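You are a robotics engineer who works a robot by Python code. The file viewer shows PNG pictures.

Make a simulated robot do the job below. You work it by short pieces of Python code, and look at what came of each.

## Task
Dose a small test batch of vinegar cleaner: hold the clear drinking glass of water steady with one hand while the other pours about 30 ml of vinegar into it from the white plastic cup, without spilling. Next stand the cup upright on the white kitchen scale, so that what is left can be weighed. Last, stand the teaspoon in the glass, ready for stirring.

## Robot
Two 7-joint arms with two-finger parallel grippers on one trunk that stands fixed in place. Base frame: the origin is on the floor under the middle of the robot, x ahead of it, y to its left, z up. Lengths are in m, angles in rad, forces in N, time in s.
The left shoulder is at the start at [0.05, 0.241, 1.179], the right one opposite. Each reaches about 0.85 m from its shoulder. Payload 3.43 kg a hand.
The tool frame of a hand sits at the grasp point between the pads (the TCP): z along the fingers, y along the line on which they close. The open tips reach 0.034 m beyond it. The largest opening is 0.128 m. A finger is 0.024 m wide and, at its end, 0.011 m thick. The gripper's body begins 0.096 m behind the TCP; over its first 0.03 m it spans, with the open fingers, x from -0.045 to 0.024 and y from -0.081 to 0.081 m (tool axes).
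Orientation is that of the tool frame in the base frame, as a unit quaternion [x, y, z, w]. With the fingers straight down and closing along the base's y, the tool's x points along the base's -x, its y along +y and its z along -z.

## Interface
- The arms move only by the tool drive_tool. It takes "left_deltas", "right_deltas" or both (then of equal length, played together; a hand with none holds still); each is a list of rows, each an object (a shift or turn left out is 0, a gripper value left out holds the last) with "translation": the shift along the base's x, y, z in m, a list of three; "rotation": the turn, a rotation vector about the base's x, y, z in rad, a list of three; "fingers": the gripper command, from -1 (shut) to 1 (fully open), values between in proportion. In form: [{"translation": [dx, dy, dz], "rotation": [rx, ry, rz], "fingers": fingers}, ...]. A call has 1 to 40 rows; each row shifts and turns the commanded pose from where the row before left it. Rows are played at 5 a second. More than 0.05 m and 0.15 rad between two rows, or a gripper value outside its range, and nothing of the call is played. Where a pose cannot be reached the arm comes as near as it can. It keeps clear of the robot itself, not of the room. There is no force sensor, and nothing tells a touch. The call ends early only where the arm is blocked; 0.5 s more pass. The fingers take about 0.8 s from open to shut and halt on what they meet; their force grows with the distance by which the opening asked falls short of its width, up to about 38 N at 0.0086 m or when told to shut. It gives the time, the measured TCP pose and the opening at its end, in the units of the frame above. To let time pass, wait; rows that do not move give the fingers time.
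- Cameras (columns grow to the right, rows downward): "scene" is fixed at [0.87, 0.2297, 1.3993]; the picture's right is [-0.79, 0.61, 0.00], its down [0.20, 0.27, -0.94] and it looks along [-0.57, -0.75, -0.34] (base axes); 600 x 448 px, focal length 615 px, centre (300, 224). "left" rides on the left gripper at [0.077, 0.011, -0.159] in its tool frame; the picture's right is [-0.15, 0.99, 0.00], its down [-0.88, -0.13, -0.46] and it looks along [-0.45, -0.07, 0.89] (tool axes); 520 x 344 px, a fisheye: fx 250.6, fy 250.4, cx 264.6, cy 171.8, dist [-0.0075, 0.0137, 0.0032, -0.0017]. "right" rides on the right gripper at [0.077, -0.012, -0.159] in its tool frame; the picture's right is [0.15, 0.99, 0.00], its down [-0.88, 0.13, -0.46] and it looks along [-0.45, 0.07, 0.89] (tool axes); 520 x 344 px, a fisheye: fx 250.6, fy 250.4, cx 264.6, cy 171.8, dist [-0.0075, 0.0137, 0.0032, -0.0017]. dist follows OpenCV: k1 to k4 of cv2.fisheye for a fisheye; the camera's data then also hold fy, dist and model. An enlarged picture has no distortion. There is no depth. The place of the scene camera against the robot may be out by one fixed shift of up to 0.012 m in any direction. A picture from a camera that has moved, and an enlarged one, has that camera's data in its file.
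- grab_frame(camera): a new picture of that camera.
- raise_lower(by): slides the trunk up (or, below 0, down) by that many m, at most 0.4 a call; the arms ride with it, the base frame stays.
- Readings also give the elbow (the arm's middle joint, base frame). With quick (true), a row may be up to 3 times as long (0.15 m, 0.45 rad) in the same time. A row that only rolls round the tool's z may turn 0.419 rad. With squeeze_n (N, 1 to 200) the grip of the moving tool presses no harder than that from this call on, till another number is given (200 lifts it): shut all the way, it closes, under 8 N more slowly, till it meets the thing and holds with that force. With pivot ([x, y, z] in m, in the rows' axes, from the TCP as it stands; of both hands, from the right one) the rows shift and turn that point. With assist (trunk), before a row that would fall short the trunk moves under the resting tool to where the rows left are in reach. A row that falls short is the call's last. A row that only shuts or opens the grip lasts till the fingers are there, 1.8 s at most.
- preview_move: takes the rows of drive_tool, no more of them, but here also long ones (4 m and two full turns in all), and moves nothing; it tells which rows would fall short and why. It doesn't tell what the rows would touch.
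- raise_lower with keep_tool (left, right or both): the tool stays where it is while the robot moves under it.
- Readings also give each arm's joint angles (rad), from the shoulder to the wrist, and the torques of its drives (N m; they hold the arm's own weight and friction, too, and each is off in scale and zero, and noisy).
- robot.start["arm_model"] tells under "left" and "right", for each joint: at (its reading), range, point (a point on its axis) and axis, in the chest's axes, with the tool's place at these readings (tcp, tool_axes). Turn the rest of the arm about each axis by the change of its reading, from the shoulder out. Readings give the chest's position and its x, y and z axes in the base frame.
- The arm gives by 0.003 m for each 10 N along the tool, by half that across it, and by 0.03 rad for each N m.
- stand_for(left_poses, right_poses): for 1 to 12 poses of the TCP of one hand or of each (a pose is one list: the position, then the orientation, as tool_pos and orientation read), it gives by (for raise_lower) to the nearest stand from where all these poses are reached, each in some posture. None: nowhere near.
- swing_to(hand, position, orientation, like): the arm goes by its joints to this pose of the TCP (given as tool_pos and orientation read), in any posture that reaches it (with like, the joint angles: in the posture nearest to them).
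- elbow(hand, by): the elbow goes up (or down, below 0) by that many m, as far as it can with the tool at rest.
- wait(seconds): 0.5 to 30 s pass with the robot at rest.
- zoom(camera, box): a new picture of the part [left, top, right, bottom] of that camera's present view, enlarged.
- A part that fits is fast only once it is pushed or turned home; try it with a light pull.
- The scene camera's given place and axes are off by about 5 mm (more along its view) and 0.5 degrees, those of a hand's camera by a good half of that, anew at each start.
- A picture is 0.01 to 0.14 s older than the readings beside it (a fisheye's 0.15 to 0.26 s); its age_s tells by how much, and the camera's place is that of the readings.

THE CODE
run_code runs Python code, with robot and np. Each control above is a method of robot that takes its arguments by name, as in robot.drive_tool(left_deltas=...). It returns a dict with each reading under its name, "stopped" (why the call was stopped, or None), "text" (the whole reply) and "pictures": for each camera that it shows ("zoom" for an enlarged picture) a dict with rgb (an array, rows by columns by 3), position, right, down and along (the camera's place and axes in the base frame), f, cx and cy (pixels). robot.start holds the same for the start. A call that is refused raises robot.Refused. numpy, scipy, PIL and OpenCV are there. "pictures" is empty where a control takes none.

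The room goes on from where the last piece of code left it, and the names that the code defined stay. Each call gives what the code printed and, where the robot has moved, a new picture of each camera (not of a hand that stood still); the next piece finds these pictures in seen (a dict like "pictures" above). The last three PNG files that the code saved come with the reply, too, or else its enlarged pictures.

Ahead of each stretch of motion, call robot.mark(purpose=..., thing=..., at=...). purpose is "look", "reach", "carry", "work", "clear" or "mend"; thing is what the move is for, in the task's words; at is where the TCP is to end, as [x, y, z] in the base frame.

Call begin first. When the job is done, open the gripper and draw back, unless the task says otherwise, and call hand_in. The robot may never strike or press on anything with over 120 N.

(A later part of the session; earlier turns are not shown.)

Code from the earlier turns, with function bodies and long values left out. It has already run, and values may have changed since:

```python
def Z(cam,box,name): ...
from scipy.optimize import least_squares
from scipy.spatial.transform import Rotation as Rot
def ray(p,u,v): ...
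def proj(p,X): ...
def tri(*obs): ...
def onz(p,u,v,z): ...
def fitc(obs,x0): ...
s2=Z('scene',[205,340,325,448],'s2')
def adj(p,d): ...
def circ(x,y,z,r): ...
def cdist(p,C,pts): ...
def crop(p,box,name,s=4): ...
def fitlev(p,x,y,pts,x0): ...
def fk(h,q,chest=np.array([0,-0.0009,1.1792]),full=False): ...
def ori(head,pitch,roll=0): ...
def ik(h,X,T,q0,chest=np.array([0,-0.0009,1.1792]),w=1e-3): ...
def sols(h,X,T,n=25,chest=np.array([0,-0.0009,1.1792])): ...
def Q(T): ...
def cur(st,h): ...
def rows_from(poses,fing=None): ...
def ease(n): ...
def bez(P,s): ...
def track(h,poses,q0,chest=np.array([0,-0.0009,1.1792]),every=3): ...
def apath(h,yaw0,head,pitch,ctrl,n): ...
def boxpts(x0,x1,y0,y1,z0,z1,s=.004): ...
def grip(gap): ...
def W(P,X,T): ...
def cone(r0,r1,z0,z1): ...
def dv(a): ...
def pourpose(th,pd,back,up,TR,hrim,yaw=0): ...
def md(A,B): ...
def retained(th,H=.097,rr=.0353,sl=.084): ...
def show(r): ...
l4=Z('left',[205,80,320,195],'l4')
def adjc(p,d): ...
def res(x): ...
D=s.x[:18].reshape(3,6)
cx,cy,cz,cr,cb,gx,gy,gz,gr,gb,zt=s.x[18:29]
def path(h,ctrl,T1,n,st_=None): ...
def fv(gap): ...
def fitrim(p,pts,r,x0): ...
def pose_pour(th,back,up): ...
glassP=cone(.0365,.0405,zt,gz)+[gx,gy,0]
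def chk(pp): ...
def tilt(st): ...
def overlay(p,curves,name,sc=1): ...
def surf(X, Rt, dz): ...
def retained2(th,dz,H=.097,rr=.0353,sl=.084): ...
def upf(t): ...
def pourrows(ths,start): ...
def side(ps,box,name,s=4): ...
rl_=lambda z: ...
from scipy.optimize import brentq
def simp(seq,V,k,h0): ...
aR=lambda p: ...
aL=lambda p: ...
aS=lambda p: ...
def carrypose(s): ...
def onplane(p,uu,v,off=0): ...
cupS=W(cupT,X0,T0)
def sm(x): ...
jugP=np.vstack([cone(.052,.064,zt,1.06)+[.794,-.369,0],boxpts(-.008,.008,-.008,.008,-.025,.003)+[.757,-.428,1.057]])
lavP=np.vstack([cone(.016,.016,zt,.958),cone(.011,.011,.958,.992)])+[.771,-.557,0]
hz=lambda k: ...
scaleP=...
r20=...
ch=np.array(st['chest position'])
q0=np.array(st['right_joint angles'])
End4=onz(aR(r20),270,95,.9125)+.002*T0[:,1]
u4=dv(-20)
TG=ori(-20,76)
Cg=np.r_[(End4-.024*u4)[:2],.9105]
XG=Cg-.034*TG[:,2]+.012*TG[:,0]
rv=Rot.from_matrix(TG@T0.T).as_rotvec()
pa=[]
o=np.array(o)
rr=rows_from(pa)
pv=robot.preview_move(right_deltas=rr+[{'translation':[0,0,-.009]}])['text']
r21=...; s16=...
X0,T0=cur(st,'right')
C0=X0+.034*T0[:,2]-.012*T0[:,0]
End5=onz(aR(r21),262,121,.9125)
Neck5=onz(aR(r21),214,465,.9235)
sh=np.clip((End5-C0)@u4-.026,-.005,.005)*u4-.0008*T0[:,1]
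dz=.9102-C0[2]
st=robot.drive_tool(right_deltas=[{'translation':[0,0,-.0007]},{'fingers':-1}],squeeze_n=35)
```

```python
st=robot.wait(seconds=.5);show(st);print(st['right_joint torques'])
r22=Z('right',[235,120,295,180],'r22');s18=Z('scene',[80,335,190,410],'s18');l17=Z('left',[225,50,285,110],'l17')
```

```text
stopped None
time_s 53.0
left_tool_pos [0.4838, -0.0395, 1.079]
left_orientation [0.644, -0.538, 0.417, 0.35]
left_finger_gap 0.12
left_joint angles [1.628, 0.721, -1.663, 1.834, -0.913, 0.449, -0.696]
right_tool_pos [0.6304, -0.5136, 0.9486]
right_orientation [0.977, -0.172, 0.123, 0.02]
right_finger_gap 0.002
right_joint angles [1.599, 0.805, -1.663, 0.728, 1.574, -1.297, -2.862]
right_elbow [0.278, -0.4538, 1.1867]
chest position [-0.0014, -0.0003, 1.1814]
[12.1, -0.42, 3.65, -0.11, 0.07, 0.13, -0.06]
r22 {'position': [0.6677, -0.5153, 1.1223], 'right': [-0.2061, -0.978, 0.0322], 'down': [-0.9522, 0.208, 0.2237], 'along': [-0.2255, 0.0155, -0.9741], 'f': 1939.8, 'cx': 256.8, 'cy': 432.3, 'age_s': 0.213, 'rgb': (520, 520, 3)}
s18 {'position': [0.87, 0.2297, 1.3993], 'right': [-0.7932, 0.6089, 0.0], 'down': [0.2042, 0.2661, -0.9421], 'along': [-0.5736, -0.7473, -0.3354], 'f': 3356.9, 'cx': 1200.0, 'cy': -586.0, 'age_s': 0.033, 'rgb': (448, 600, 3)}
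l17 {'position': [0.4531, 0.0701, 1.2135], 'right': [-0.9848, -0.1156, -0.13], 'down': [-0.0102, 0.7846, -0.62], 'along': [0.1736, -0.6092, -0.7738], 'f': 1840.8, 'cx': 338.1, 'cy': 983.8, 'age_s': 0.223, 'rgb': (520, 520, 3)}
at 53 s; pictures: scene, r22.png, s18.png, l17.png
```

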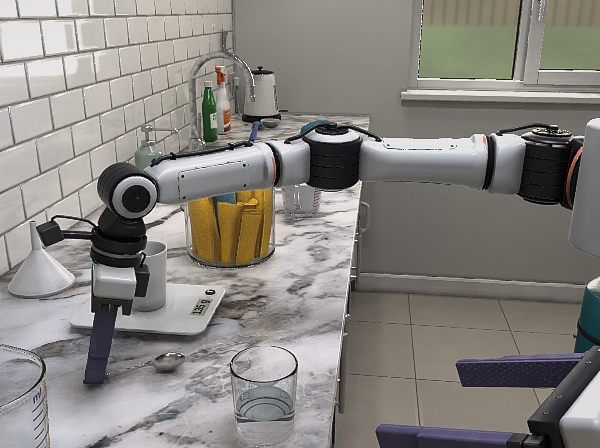

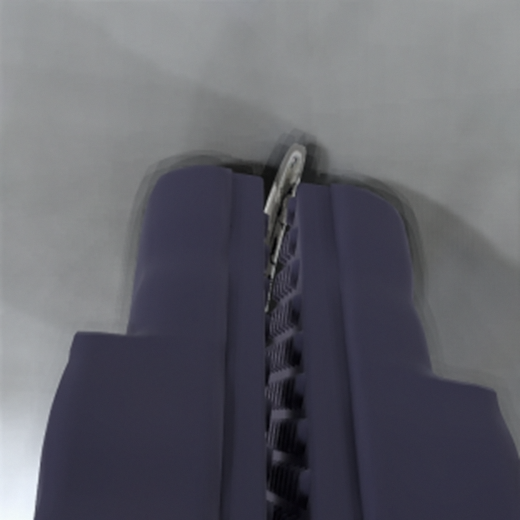

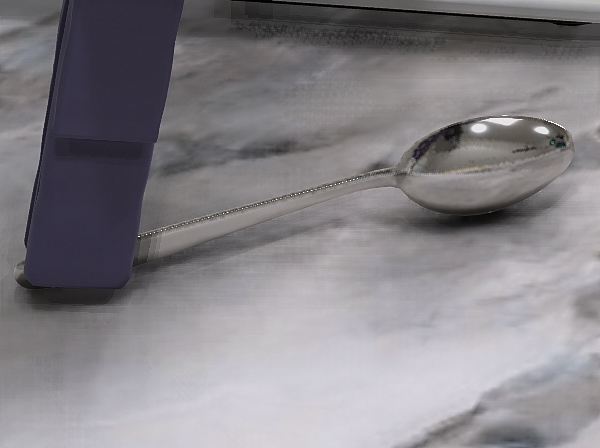

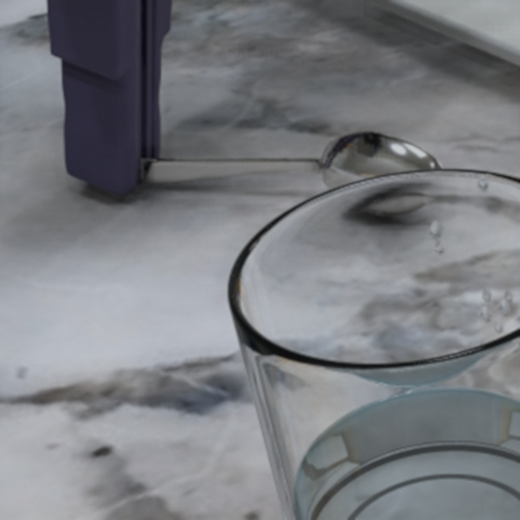

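```python
X0,T0=cur(st,'right');ch=np.array(st['chest position']);q0=np.array(st['right_joint angles'])
Nk,e=tri((aS(s18),398,176),(aL(l17),322,162));print('neck',Nk.round(4),e)
En,e=tri((aS(s18),15,273),(aR(r22),298,145));print('end',En.round(4),e)
o,d=ray(aS(s18),575,148);t=brentq(lambda t:np.linalg.norm(o+d*t-Nk)-.047,(Nk-o)@d,(Nk-o)@d+.1) if np.linalg.norm(np.cross(Nk-o,d))<.047 else (Nk-o)@d
Tp,e=tri((aS(s18),575,148),(aL(l17),441,170));print('tip',Tp.round(4),e,'by length',(o+d*t).round(4),np.linalg.norm(Tp-En))
print('tool',[((P-X0)@T0).round(4) for P in(Tp,Nk,En)])
for p,pts_,c in((adjc(s2,D[0]),[(300,413),(230,400)],(gx,gy)),(adjc(l4,D[2]),[(280,473),(370,452)],(gx,gy))):
    q=least_squares(lambda a:cdist(p,circ(c[0],c[1],a[0],.033),pts_)*p['f'],[.92],x_scale=.01);print('floor',q.x.round(4),q.fun.round(1))
s19=Z('scene',[205,340,325,448],'s19')
print(fitrim(aS(s19),[(156,105),(297,23),(438,97),(300,177),(200,47.5),(400,47.5)],gr,[gx,gy,gz]))
```

```text
neck [ 0.5622 -0.4943  0.9228] [0.0005, 0.0005]
end [ 0.6526 -0.5232  0.9155] [0.0001, 0.0001]
tip [ 0.5218 -0.4738  0.9271] [0.0005, 0.0005] by length [ 0.5163 -0.4852  0.9189] 0.14026785872714007
tool [array([-0.1174, -0.0003, -0.0078]), array([-0.0748,  0.0052,  0.0075]), array([0.0152, 0.0016, 0.038 ])]
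floor [0.9205] [-0.5  0.6]
floor [0.9216] [-1.1  1.2]
s19 {'position': [0.87, 0.2297, 1.3993], 'right': [-0.7932, 0.6089, 0.0], 'down': [0.2042, 0.2661, -0.9421], 'along': [-0.5736, -0.7473, -0.3354], 'f': 2552.9, 'cx': 445.2, 'cy': -481.2, 'age_s': 0.033, 'rgb': (448, 600, 3)}
(array([ 0.5075, -0.2951,  1.0031]), array([ 0.1,  0.8,  0.8, -0.5, -0.1, -1.4]))
at 53 s; pictures: s19.png
```

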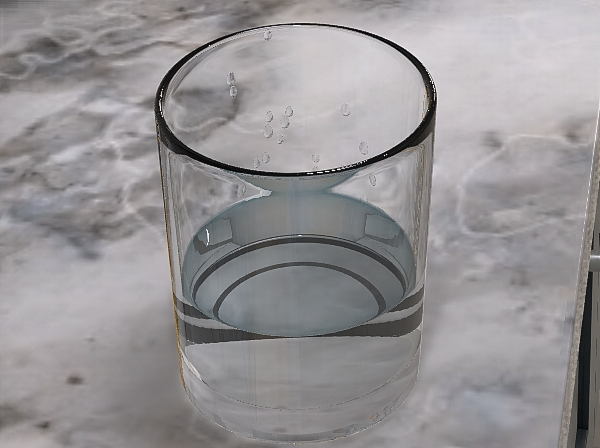

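```python
tipT,neckT,endT=[(P-X0)@T0 for P in(Tp,Nk,En)]
def spoonpts(tipT,neckT,endT):
    P=[endT+(neckT-endT)*k for k in np.linspace(0,1,25)];a=(tipT-neckT)/np.linalg.norm(tipT-neckT);w=np.cross(a,[0,1,0]);w/=np.linalg.norm(w)
    for k in np.linspace(0,1,14):
        hw=.016*np.sqrt(max(0,1-(2*k-1)**2));c=neckT+(tipT-neckT)*k;P+=[c+hw*w,c-hw*w,c-np.array([0,hw*.55,0])]
    return np.array(P)
spI=spoonpts(tipT,neckT,endT)
TI=ori(-15,0,-14);lean=TI@(endT-tipT);print('lean',lean.round(3));ld=lean*[1,1,0];ld/=np.linalg.norm(ld)
tipI=np.array([gx,gy,.9225])-.017*ld;XI=tipI-TI@tipT;XU=np.array([gx,gy,gz+.018])-.002*ld-TI@tipT;print(XI,XU)
rv=Rot.from_matrix(TI@T0.T).as_rotvec();n=24
pb=[(bez([X0,X0+[-.01,.005,.13],XU+[.05,-.10,.03],XU+[.004,-.01,.025],XU],s_),Rot.from_rotvec(rv*sm((s_-.04)/.86)).as_matrix()@T0) for s_ in ease(n)]
pd_=[(XU+(XI-XU)*s_,TI) for s_ in ease(9)][1:]
XLc,TLc=cur(st,'left');LP=np.vstack([W(v,XLc,TLc) for v in grip(.12).values()])
glassIn=cone(.0335,.0372,.921,gz)+[gx,gy,0]
def chk2(pp,gap=.002):
    o=[]
    for X,T in pp:
        RP=np.vstack([W(v,X,T) for v in grip(gap).values()]+[W(boxpts(-.08,-.04,-.02,.02,-.17,-.125),X,T)]);SP=W(spI,X,T)
        over=(RP[:,:2]-[.475,-.222])@[.714,-.70]>-.01
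        o.append((md(cupS,RP),md(glassP,RP),md(jugP,RP),md(LP[::2],RP[::2]),md(glassIn,SP),SP[:,2].min(),RP[over,2].min()))
    return np.array(o)
o=chk2(pb+pd_);print(o.round(3));track('right',pb+pd_,q0,ch,every=4)
rr=rows_from(pb);print(max(np.linalg.norm(r['rotation']) for r in rr));pv=robot.preview_move(right_deltas=rows_from(pb+pd_))['text'];print(pv)
if pv.startswith('every') and o[:n+1,:5].min()>.015:
    robot.mark(purpose='carry',thing='teaspoon into the glass',at=XI.tolist())
    st=robot.drive_tool(right_deltas=rr);show(st)
    s20=Z('scene',[170,215,370,415],'s20');l18=Z('left',[225,5,335,125],'l18')
```

```text
lean [0.052 0.017 0.129]
[ 0.5062268  -0.27520607  1.0364589 ] [ 0.52045819 -0.27046609  1.13524246]
[[0.068 0.11  0.08  0.342 0.143 0.909 0.913]
 [0.068 0.111 0.081 0.342 0.143 0.911 0.915]
 [0.068 0.113 0.084 0.342 0.142 0.918 0.922]
 [0.072 0.115 0.089 0.341 0.14  0.93  0.934]
 [0.08  0.119 0.094 0.339 0.136 0.945 0.95 ]
 [0.093 0.122 0.103 0.333 0.129 0.963 0.969]
 [0.112 0.126 0.118 0.323 0.119 0.98  0.991]
 [0.133 0.128 0.117 0.31  0.108 0.996 1.013]
 [0.154 0.131 0.117 0.29  0.096 1.008 1.034]
 [0.175 0.134 0.116 0.267 0.085 1.016 1.052]
 [0.194 0.13  0.118 0.242 0.074 1.023 1.069]
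 [0.212 0.125 0.124 0.217 0.063 1.027 1.084]
 [0.229 0.123 0.134 0.192 0.053 1.03  1.097]
 [0.244 0.123 0.146 0.17  0.045 1.032 1.108]
 [0.257 0.114 0.157 0.149 0.038 1.033 1.107]
 [0.27  0.106 0.167 0.132 0.034 1.034 1.095]
 [0.28  0.1   0.177 0.118 0.032 1.035 1.085]
 [0.29  0.095 0.186 0.106 0.032 1.035 1.079]
 [0.298 0.093 0.193 0.096 0.033 1.033 1.075]
 [0.305 0.093 0.198 0.089 0.034 1.031 1.097]
 [0.309 0.095 0.201 0.084 0.034 1.028 1.097]
 [0.312 0.096 0.202 0.081 0.034 1.025 1.096]
 [0.313 0.095 0.203 0.079 0.033 1.023 1.094]
 [0.313 0.095 0.203 0.078 0.033 1.022 1.093]
 [0.313 0.095 0.203 0.078 0.032 1.021 1.093]
 [0.312 0.094 0.202 0.077 0.031 1.018 1.09 ]
 [0.31  0.09  0.201 0.076 0.026 1.008 1.081]
 [0.307 0.081 0.199 0.073 0.021 0.994 1.066]
 [0.305 0.072 0.199 0.071 0.02  0.979 1.052]
 [0.303 0.058 0.199 0.068 0.018 0.965 1.039]
 [0.302 0.044 0.201 0.066 0.015 0.95  1.024]
 [0.302 0.03  0.203 0.066 0.012 0.935 1.011]
 [0.302 0.02  0.204 0.067 0.01  0.926 1.001]
 [0.302 0.017 0.204 0.068 0.01  0.922 0.998]]
0 [ 1.6   0.8  -1.66  0.73  1.57 -1.3  -2.86] e 0.0 elbow [ 0.28 -0.45  1.19]
4 [ 1.67  0.83 -1.66  0.8   1.56 -1.36 -2.82] e 0.0 elbow [ 0.27 -0.46  1.2 ]
8 [ 1.84  1.05 -1.66  1.39  1.35 -1.36 -2.49] e 0.0 elbow [ 0.21 -0.5   1.22]
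12 [ 1.87  1.21 -1.66  2.03  0.84 -1.31 -2.06] e 0.0 elbow [ 0.17 -0.52  1.22]
16 [ 1.74  1.17 -1.75  2.36  0.17 -1.46 -1.74] e 0.0 elbow [ 0.19 -0.52  1.2 ]
20 [ 1.65  1.06 -1.83  2.43 -0.11 -1.64 -1.66] e 0.0 elbow [ 0.22 -0.5   1.19]
24 [ 1.63  1.03 -1.84  2.43 -0.13 -1.67 -1.65] e 0.0 elbow [ 0.22 -0.5   1.19]
28 [ 1.54  1.02 -1.92  2.41 -0.27 -1.69 -1.58] e 0.0 elbow [ 0.23 -0.5   1.17]
32 [ 1.42  0.99 -2.01  2.35 -0.43 -1.71 -1.48] e 0.0 elbow [ 0.23 -0.49  1.14]
33 [ 1.41  0.99 -2.01  2.35 -0.44 -1.71 -1.48] e 0.0 elbow [ 0.23 -0.49  1.14]
0.13092065362455982
every row is in reach
stopped None
time_s 58.0
left_tool_pos [0.4856, -0.0405, 1.0796]
left_orientation [0.644, -0.538, 0.417, 0.35]
left_finger_gap 0.12
left_joint angles [1.616, 0.721, -1.665, 1.834, -0.916, 0.442, -0.707]
right_tool_pos [0.521, -0.2715, 1.1296]
right_orientation [0.708, -0.01, 0.684, 0.177]
right_finger_gap 0.002
right_joint angles [1.583, 1.033, -1.826, 2.426, -0.164, -1.672, -1.648]
right_elbow [0.2272, -0.4968, 1.1868]
chest position [0.0001, -0.0008, 1.1871]
s20 {'position': [0.87, 0.2297, 1.3993], 'right': [-0.7932, 0.6089, 0.0], 'down': [0.2042, 0.2661, -0.9421], 'along': [-0.5736, -0.7473, -0.3354], 'f': 1378.6, 'cx': 367.2, 'cy': 20.2, 'age_s': 0.04, 'rgb': (448, 600, 3)}
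l18 {'position': [0.4534, 0.0692, 1.2124], 'right': [-0.9845, -0.1163, -0.1312], 'down': [-0.0104, 0.7856, -0.6185], 'along': [0.1752, -0.6076, -0.7747], 'f': 833.6, 'cx': 195.6, 'cy': 677.6, 'age_s': 0.197, 'rgb': (520, 520, 3)}
at 58 s; pictures: scene, right, s20.png, l18.png
```

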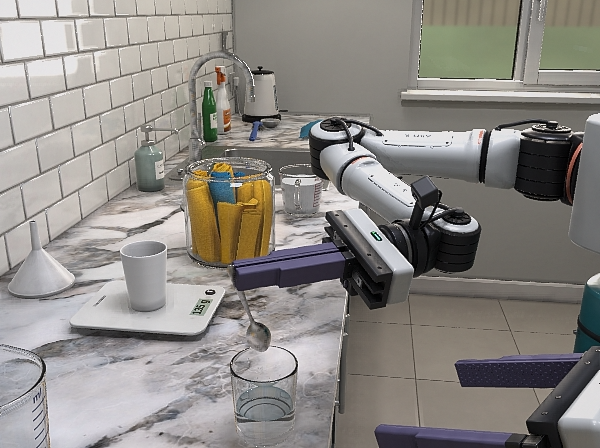

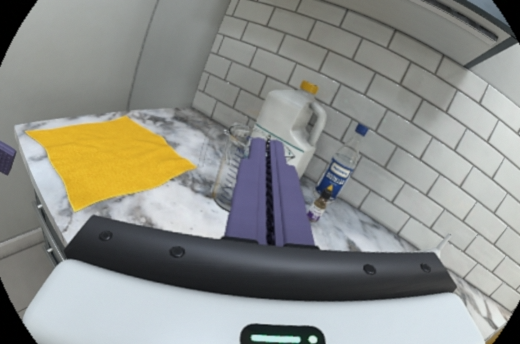

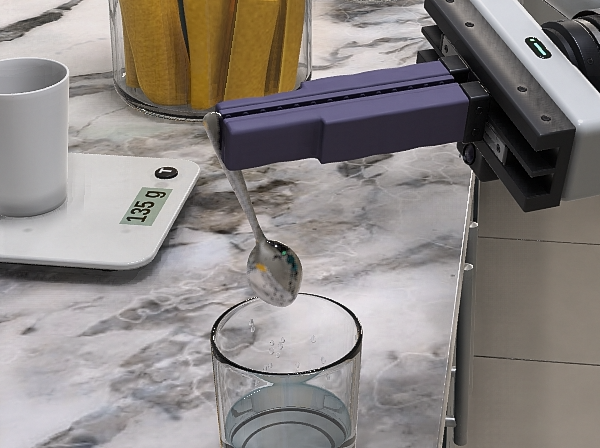

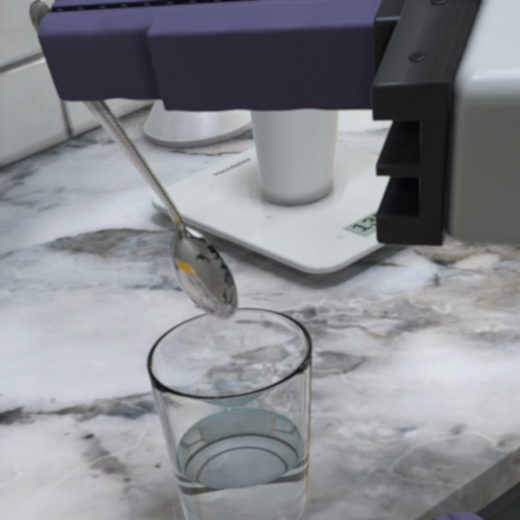

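```python
X0,T0=cur(st,'right')
Tp2,e=tri((aS(s20),284,306),(aL(l18),227,318));Nk2,e2=tri((aS(s20),261,241),(aL(l18),181,227));print(Tp2.round(4),e,'pred',(X0+T0@tipT).round(4),Nk2.round(4),e2,(X0+T0@neckT).round(4))
print('glass by left',fitrim(aL(l18),[(148,364),(240,308),(313,345),(215,399)],gr,[gx,gy,gz]))
tipNow=.5*(Tp2+X0+T0@tipT);dlt=np.array([gx,gy,.9225])-.016*ld-tipNow;print(dlt)
if np.linalg.norm(Tp2-(X0+T0@tipT))<.008:
    pd_=[(X0+dlt*s_,T0) for s_ in ease(11)];print(chk2(pd_).round(3)[-3:])
    robot.mark(purpose='carry',thing='teaspoon into the glass',at=(X0+dlt).tolist())
    st=robot.drive_tool(right_deltas=rows_from(pd_));show(st)
    s21=Z('scene',[190,300,350,448],'s21');l19=Z('left',[235,35,325,125],'l19')
```

```text
[ 0.5073 -0.2978  1.0163] [0.0011, 0.0011] pred [ 0.506  -0.2959  1.0155] [ 0.5223 -0.2955  1.0602] [0.0016, 0.0016] [ 0.5221 -0.2954  1.0581]
glass by left (array([ 0.5079, -0.2968,  0.9991]), array([ 0.1, -0.1,  0.1, -0.1]))
[-0.01427652 -0.00316171 -0.09340793]
[[0.303 0.025 0.203 0.065 0.012 0.93  1.006]
 [0.304 0.019 0.204 0.066 0.01  0.924 1.   ]
 [0.304 0.017 0.204 0.067 0.01  0.922 0.997]]
stopped None
time_s 60.5
left_tool_pos [0.4856, -0.0405, 1.0796]
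left_orientation [0.644, -0.538, 0.417, 0.35]
left_finger_gap 0.12
left_joint angles [1.634, 0.721, -1.663, 1.834, -0.911, 0.452, -0.693]
right_tool_pos [0.5074, -0.2733, 1.0358]
right_orientation [0.707, -0.01, 0.684, 0.178]
right_finger_gap 0.002
right_joint angles [1.417, 0.988, -2.011, 2.354, -0.429, -1.724, -1.482]
right_elbow [0.2336, -0.4917, 1.1403]
chest position [0.0001, 0.0008, 1.1799]
s21 {'position': [0.87, 0.2297, 1.3993], 'right': [-0.7932, 0.6089, 0.0], 'down': [0.2042, 0.2661, -0.9421], 'along': [-0.5736, -0.7473, -0.3354], 'f': 1862.9, 'cx': 390.8, 'cy': -230.1, 'age_s': 0.015, 'rgb': (448, 600, 3)}
l19 {'position': [0.4534, 0.0692, 1.2124], 'right': [-0.9845, -0.1163, -0.1313], 'down': [-0.0104, 0.7857, -0.6184], 'along': [0.1752, -0.6075, -0.7748], 'f': 1199.4, 'cx': 174.5, 'cy': 746.8, 'age_s': 0.206, 'rgb': (520, 520, 3)}
at 61 s; pictures: scene, right, s21.png, l19.png
```

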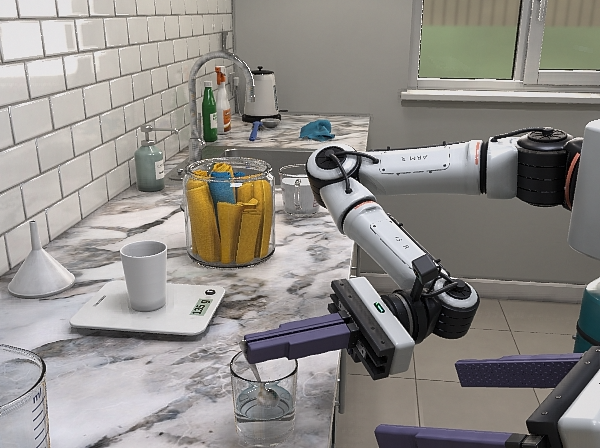

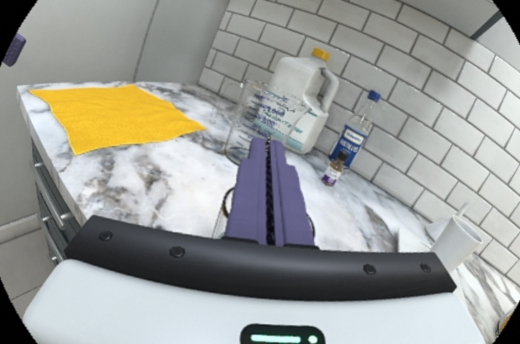

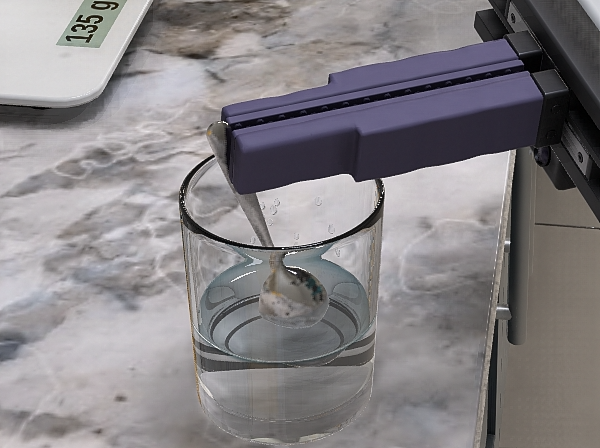

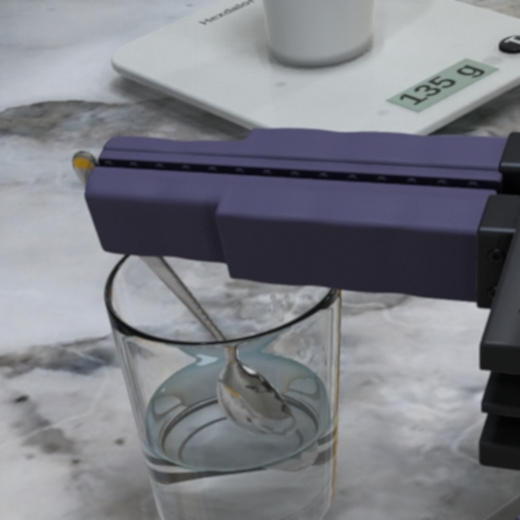

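```python
robot.mark(purpose='clear',thing='teaspoon, standing in the glass',at=cur(st,'right')[0].tolist())
st=robot.drive_tool(right_deltas=[{'fingers':fv(.018)},{}]);print(st['right_finger_gap'])
s22=Z('scene',[190,300,350,448],'s22');l20=Z('left',[235,35,325,125],'l20')
```

```text
0.018
s22 {'position': [0.87, 0.2297, 1.3993], 'right': [-0.7932, 0.6089, 0.0], 'down': [0.2042, 0.2661, -0.9421], 'along': [-0.5736, -0.7473, -0.3354], 'f': 1862.9, 'cx': 390.8, 'cy': -230.1, 'age_s': 0.019, 'rgb': (448, 600, 3)}
l20 {'position': [0.4533, 0.0692, 1.2124], 'right': [-0.9845, -0.1162, -0.1312], 'down': [-0.0103, 0.7857, -0.6184], 'along': [0.1751, -0.6076, -0.7747], 'f': 1199.4, 'cx': 174.5, 'cy': 746.8, 'age_s': 0.209, 'rgb': (520, 520, 3)}
at 62 s; pictures: scene, right, s22.png, l20.png
```

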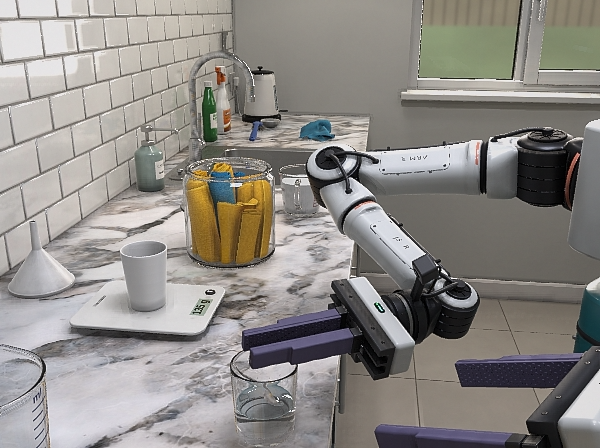

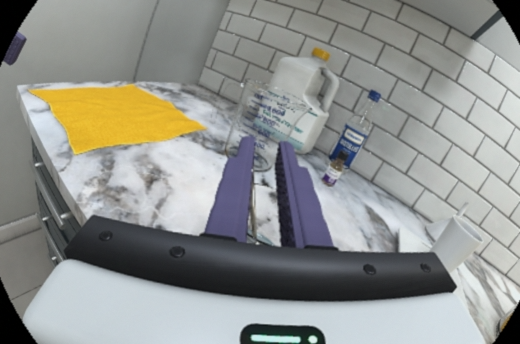

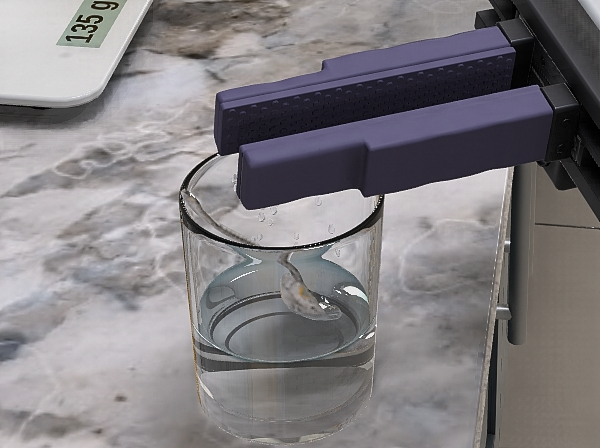

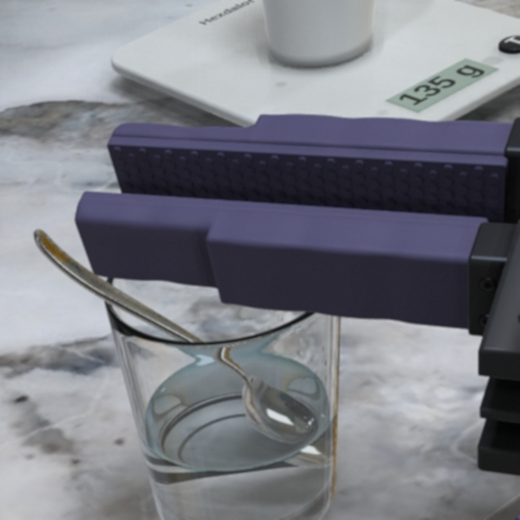

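```python
X0,T0=cur(st,'right');XE=np.array([.475,-.41,1.16]);TE=ori(-5,8);rv=Rot.from_matrix(TE@T0.T).as_rotvec()
pe=[(bez([X0,X0+[-.012,0,.08],XE],s_),Rot.from_rotvec(rv*sm((s_-.15)/.85)).as_matrix()@T0) for s_ in ease(12)]
rr=rows_from(pe,[None]*4+[fv(.05),fv(.08),fv(.11),1]+[None]*4);pv=robot.preview_move(right_deltas=rr)['text'];print(pv);print(chk2(pe,.018)[:,:4].min(0))
if pv.startswith('every'):
    robot.mark(purpose='clear',thing='teaspoon and glass',at=XE.tolist())
    st=robot.drive_tool(right_deltas=rr);show(st)
    s23=Z('scene',[190,310,340,448],'s23');s24=Z('scene',[50,225,290,405],'s24');l21=Z('left',[230,45,320,135],'l21')
```

```text
right hand would fall short: row 6, 7, 8, 9, 10 (row 6: joint 4 at its end (1 is at the shoulder); short by 0.014 m and 0.035 rad; another posture of the arm reaches the last pose; with assist the robot looks for a place from which the rows are in reach)
[0.2062 0.015  0.204  0.0653]
at 62 s; pictures: scene
```

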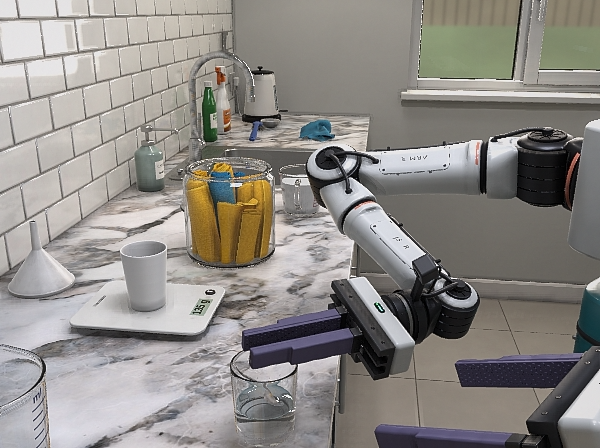

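```python
XE=np.array([.515,-.38,1.17]);TE=ori(-10,8);rv=Rot.from_matrix(TE@T0.T).as_rotvec()
pe=[(bez([X0,X0+[0,0,.09],XE],s_),Rot.from_rotvec(rv*sm((s_-.15)/.85)).as_matrix()@T0) for s_ in ease(12)]
rr=rows_from(pe,[None]*4+[fv(.05),fv(.08),fv(.11),1]+[None]*4);pv=robot.preview_move(right_deltas=rr)['text'];print(pv);print(chk2(pe,.018)[:,:4].min(0))
if pv.startswith('every'):
    robot.mark(purpose='clear',thing='teaspoon and glass',at=XE.tolist())
    st=robot.drive_tool(right_deltas=rr);show(st)
    s23=Z('scene',[190,310,340,448],'s23');s24=Z('scene',[50,225,290,405],'s24');l21=Z('left',[230,45,320,135],'l21')
```

```text
every row is in reach
[0.2271 0.015  0.1995 0.0649]
stopped None
time_s 64.2
left_tool_pos [0.4856, -0.0405, 1.0796]
left_orientation [0.644, -0.538, 0.417, 0.35]
left_finger_gap 0.12
left_joint angles [1.634, 0.721, -1.662, 1.834, -0.911, 0.452, -0.693]
right_tool_pos [0.5148, -0.3809, 1.1708]
right_orientation [0.754, -0.064, 0.651, 0.054]
right_finger_gap 0.1276
right_joint angles [1.77, 1.569, -1.658, 2.407, 0.298, -1.031, -1.745]
right_elbow [0.0703, -0.5494, 1.1829]
chest position [0.0001, 0.0008, 1.1799]
s23 {'position': [0.87, 0.2297, 1.3993], 'right': [-0.7932, 0.6089, 0.0], 'down': [0.2042, 0.2661, -0.9421], 'along': [-0.5736, -0.7473, -0.3354], 'f': 1997.9, 'cx': 413.6, 'cy': -279.2, 'age_s': 0.028, 'rgb': (448, 600, 3)}
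s24 {'position': [0.87, 0.2297, 1.3993], 'right': [-0.7932, 0.6089, 0.0], 'down': [0.2042, 0.2661, -0.9421], 'along': [-0.5736, -0.7473, -0.3354], 'f': 1531.7, 'cx': 623.6, 'cy': -2.5, 'age_s': 0.028, 'rgb': (448, 600, 3)}
l21 {'position': [0.4534, 0.0692, 1.2124], 'right': [-0.9845, -0.1163, -0.1311], 'down': [-0.0104, 0.7856, -0.6185], 'along': [0.175, -0.6076, -0.7747], 'f': 1243.8, 'cx': 201.1, 'cy': 703.8, 'age_s': 0.218, 'rgb': (520, 520, 3)}
at 64 s; pictures: scene, right, s23.png, s24.png, l21.png
```

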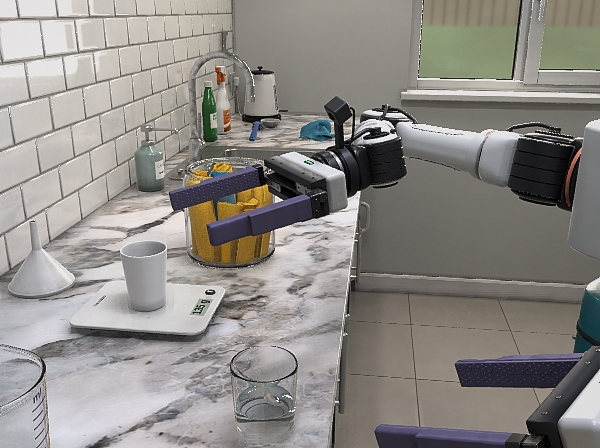

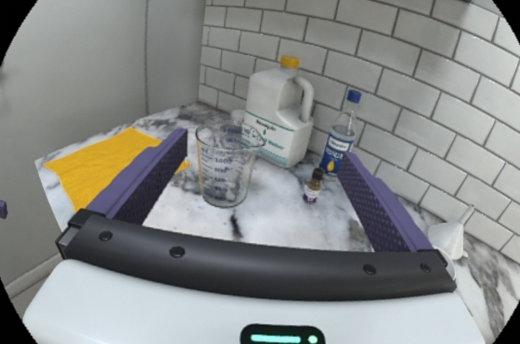

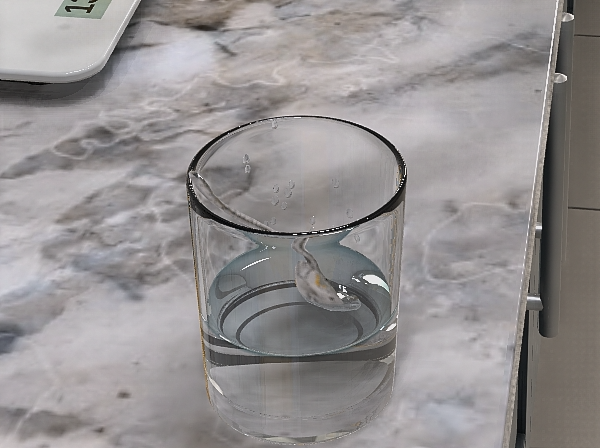

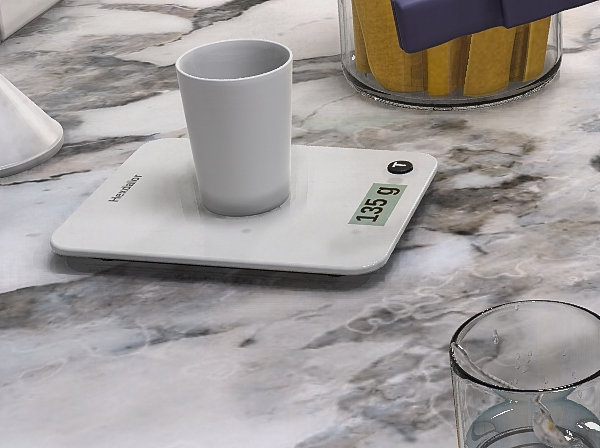

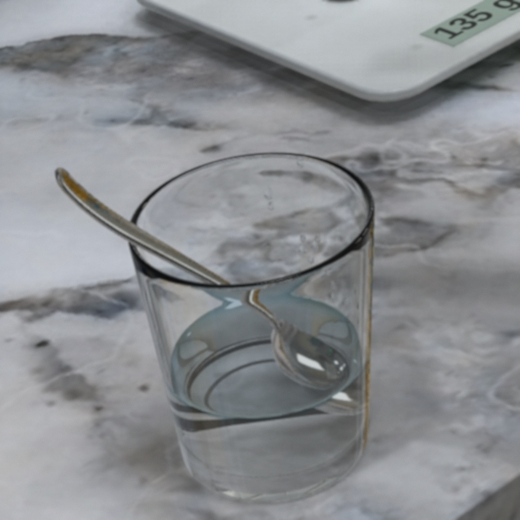

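Request:
hand_in()

```text
Handed in.
```

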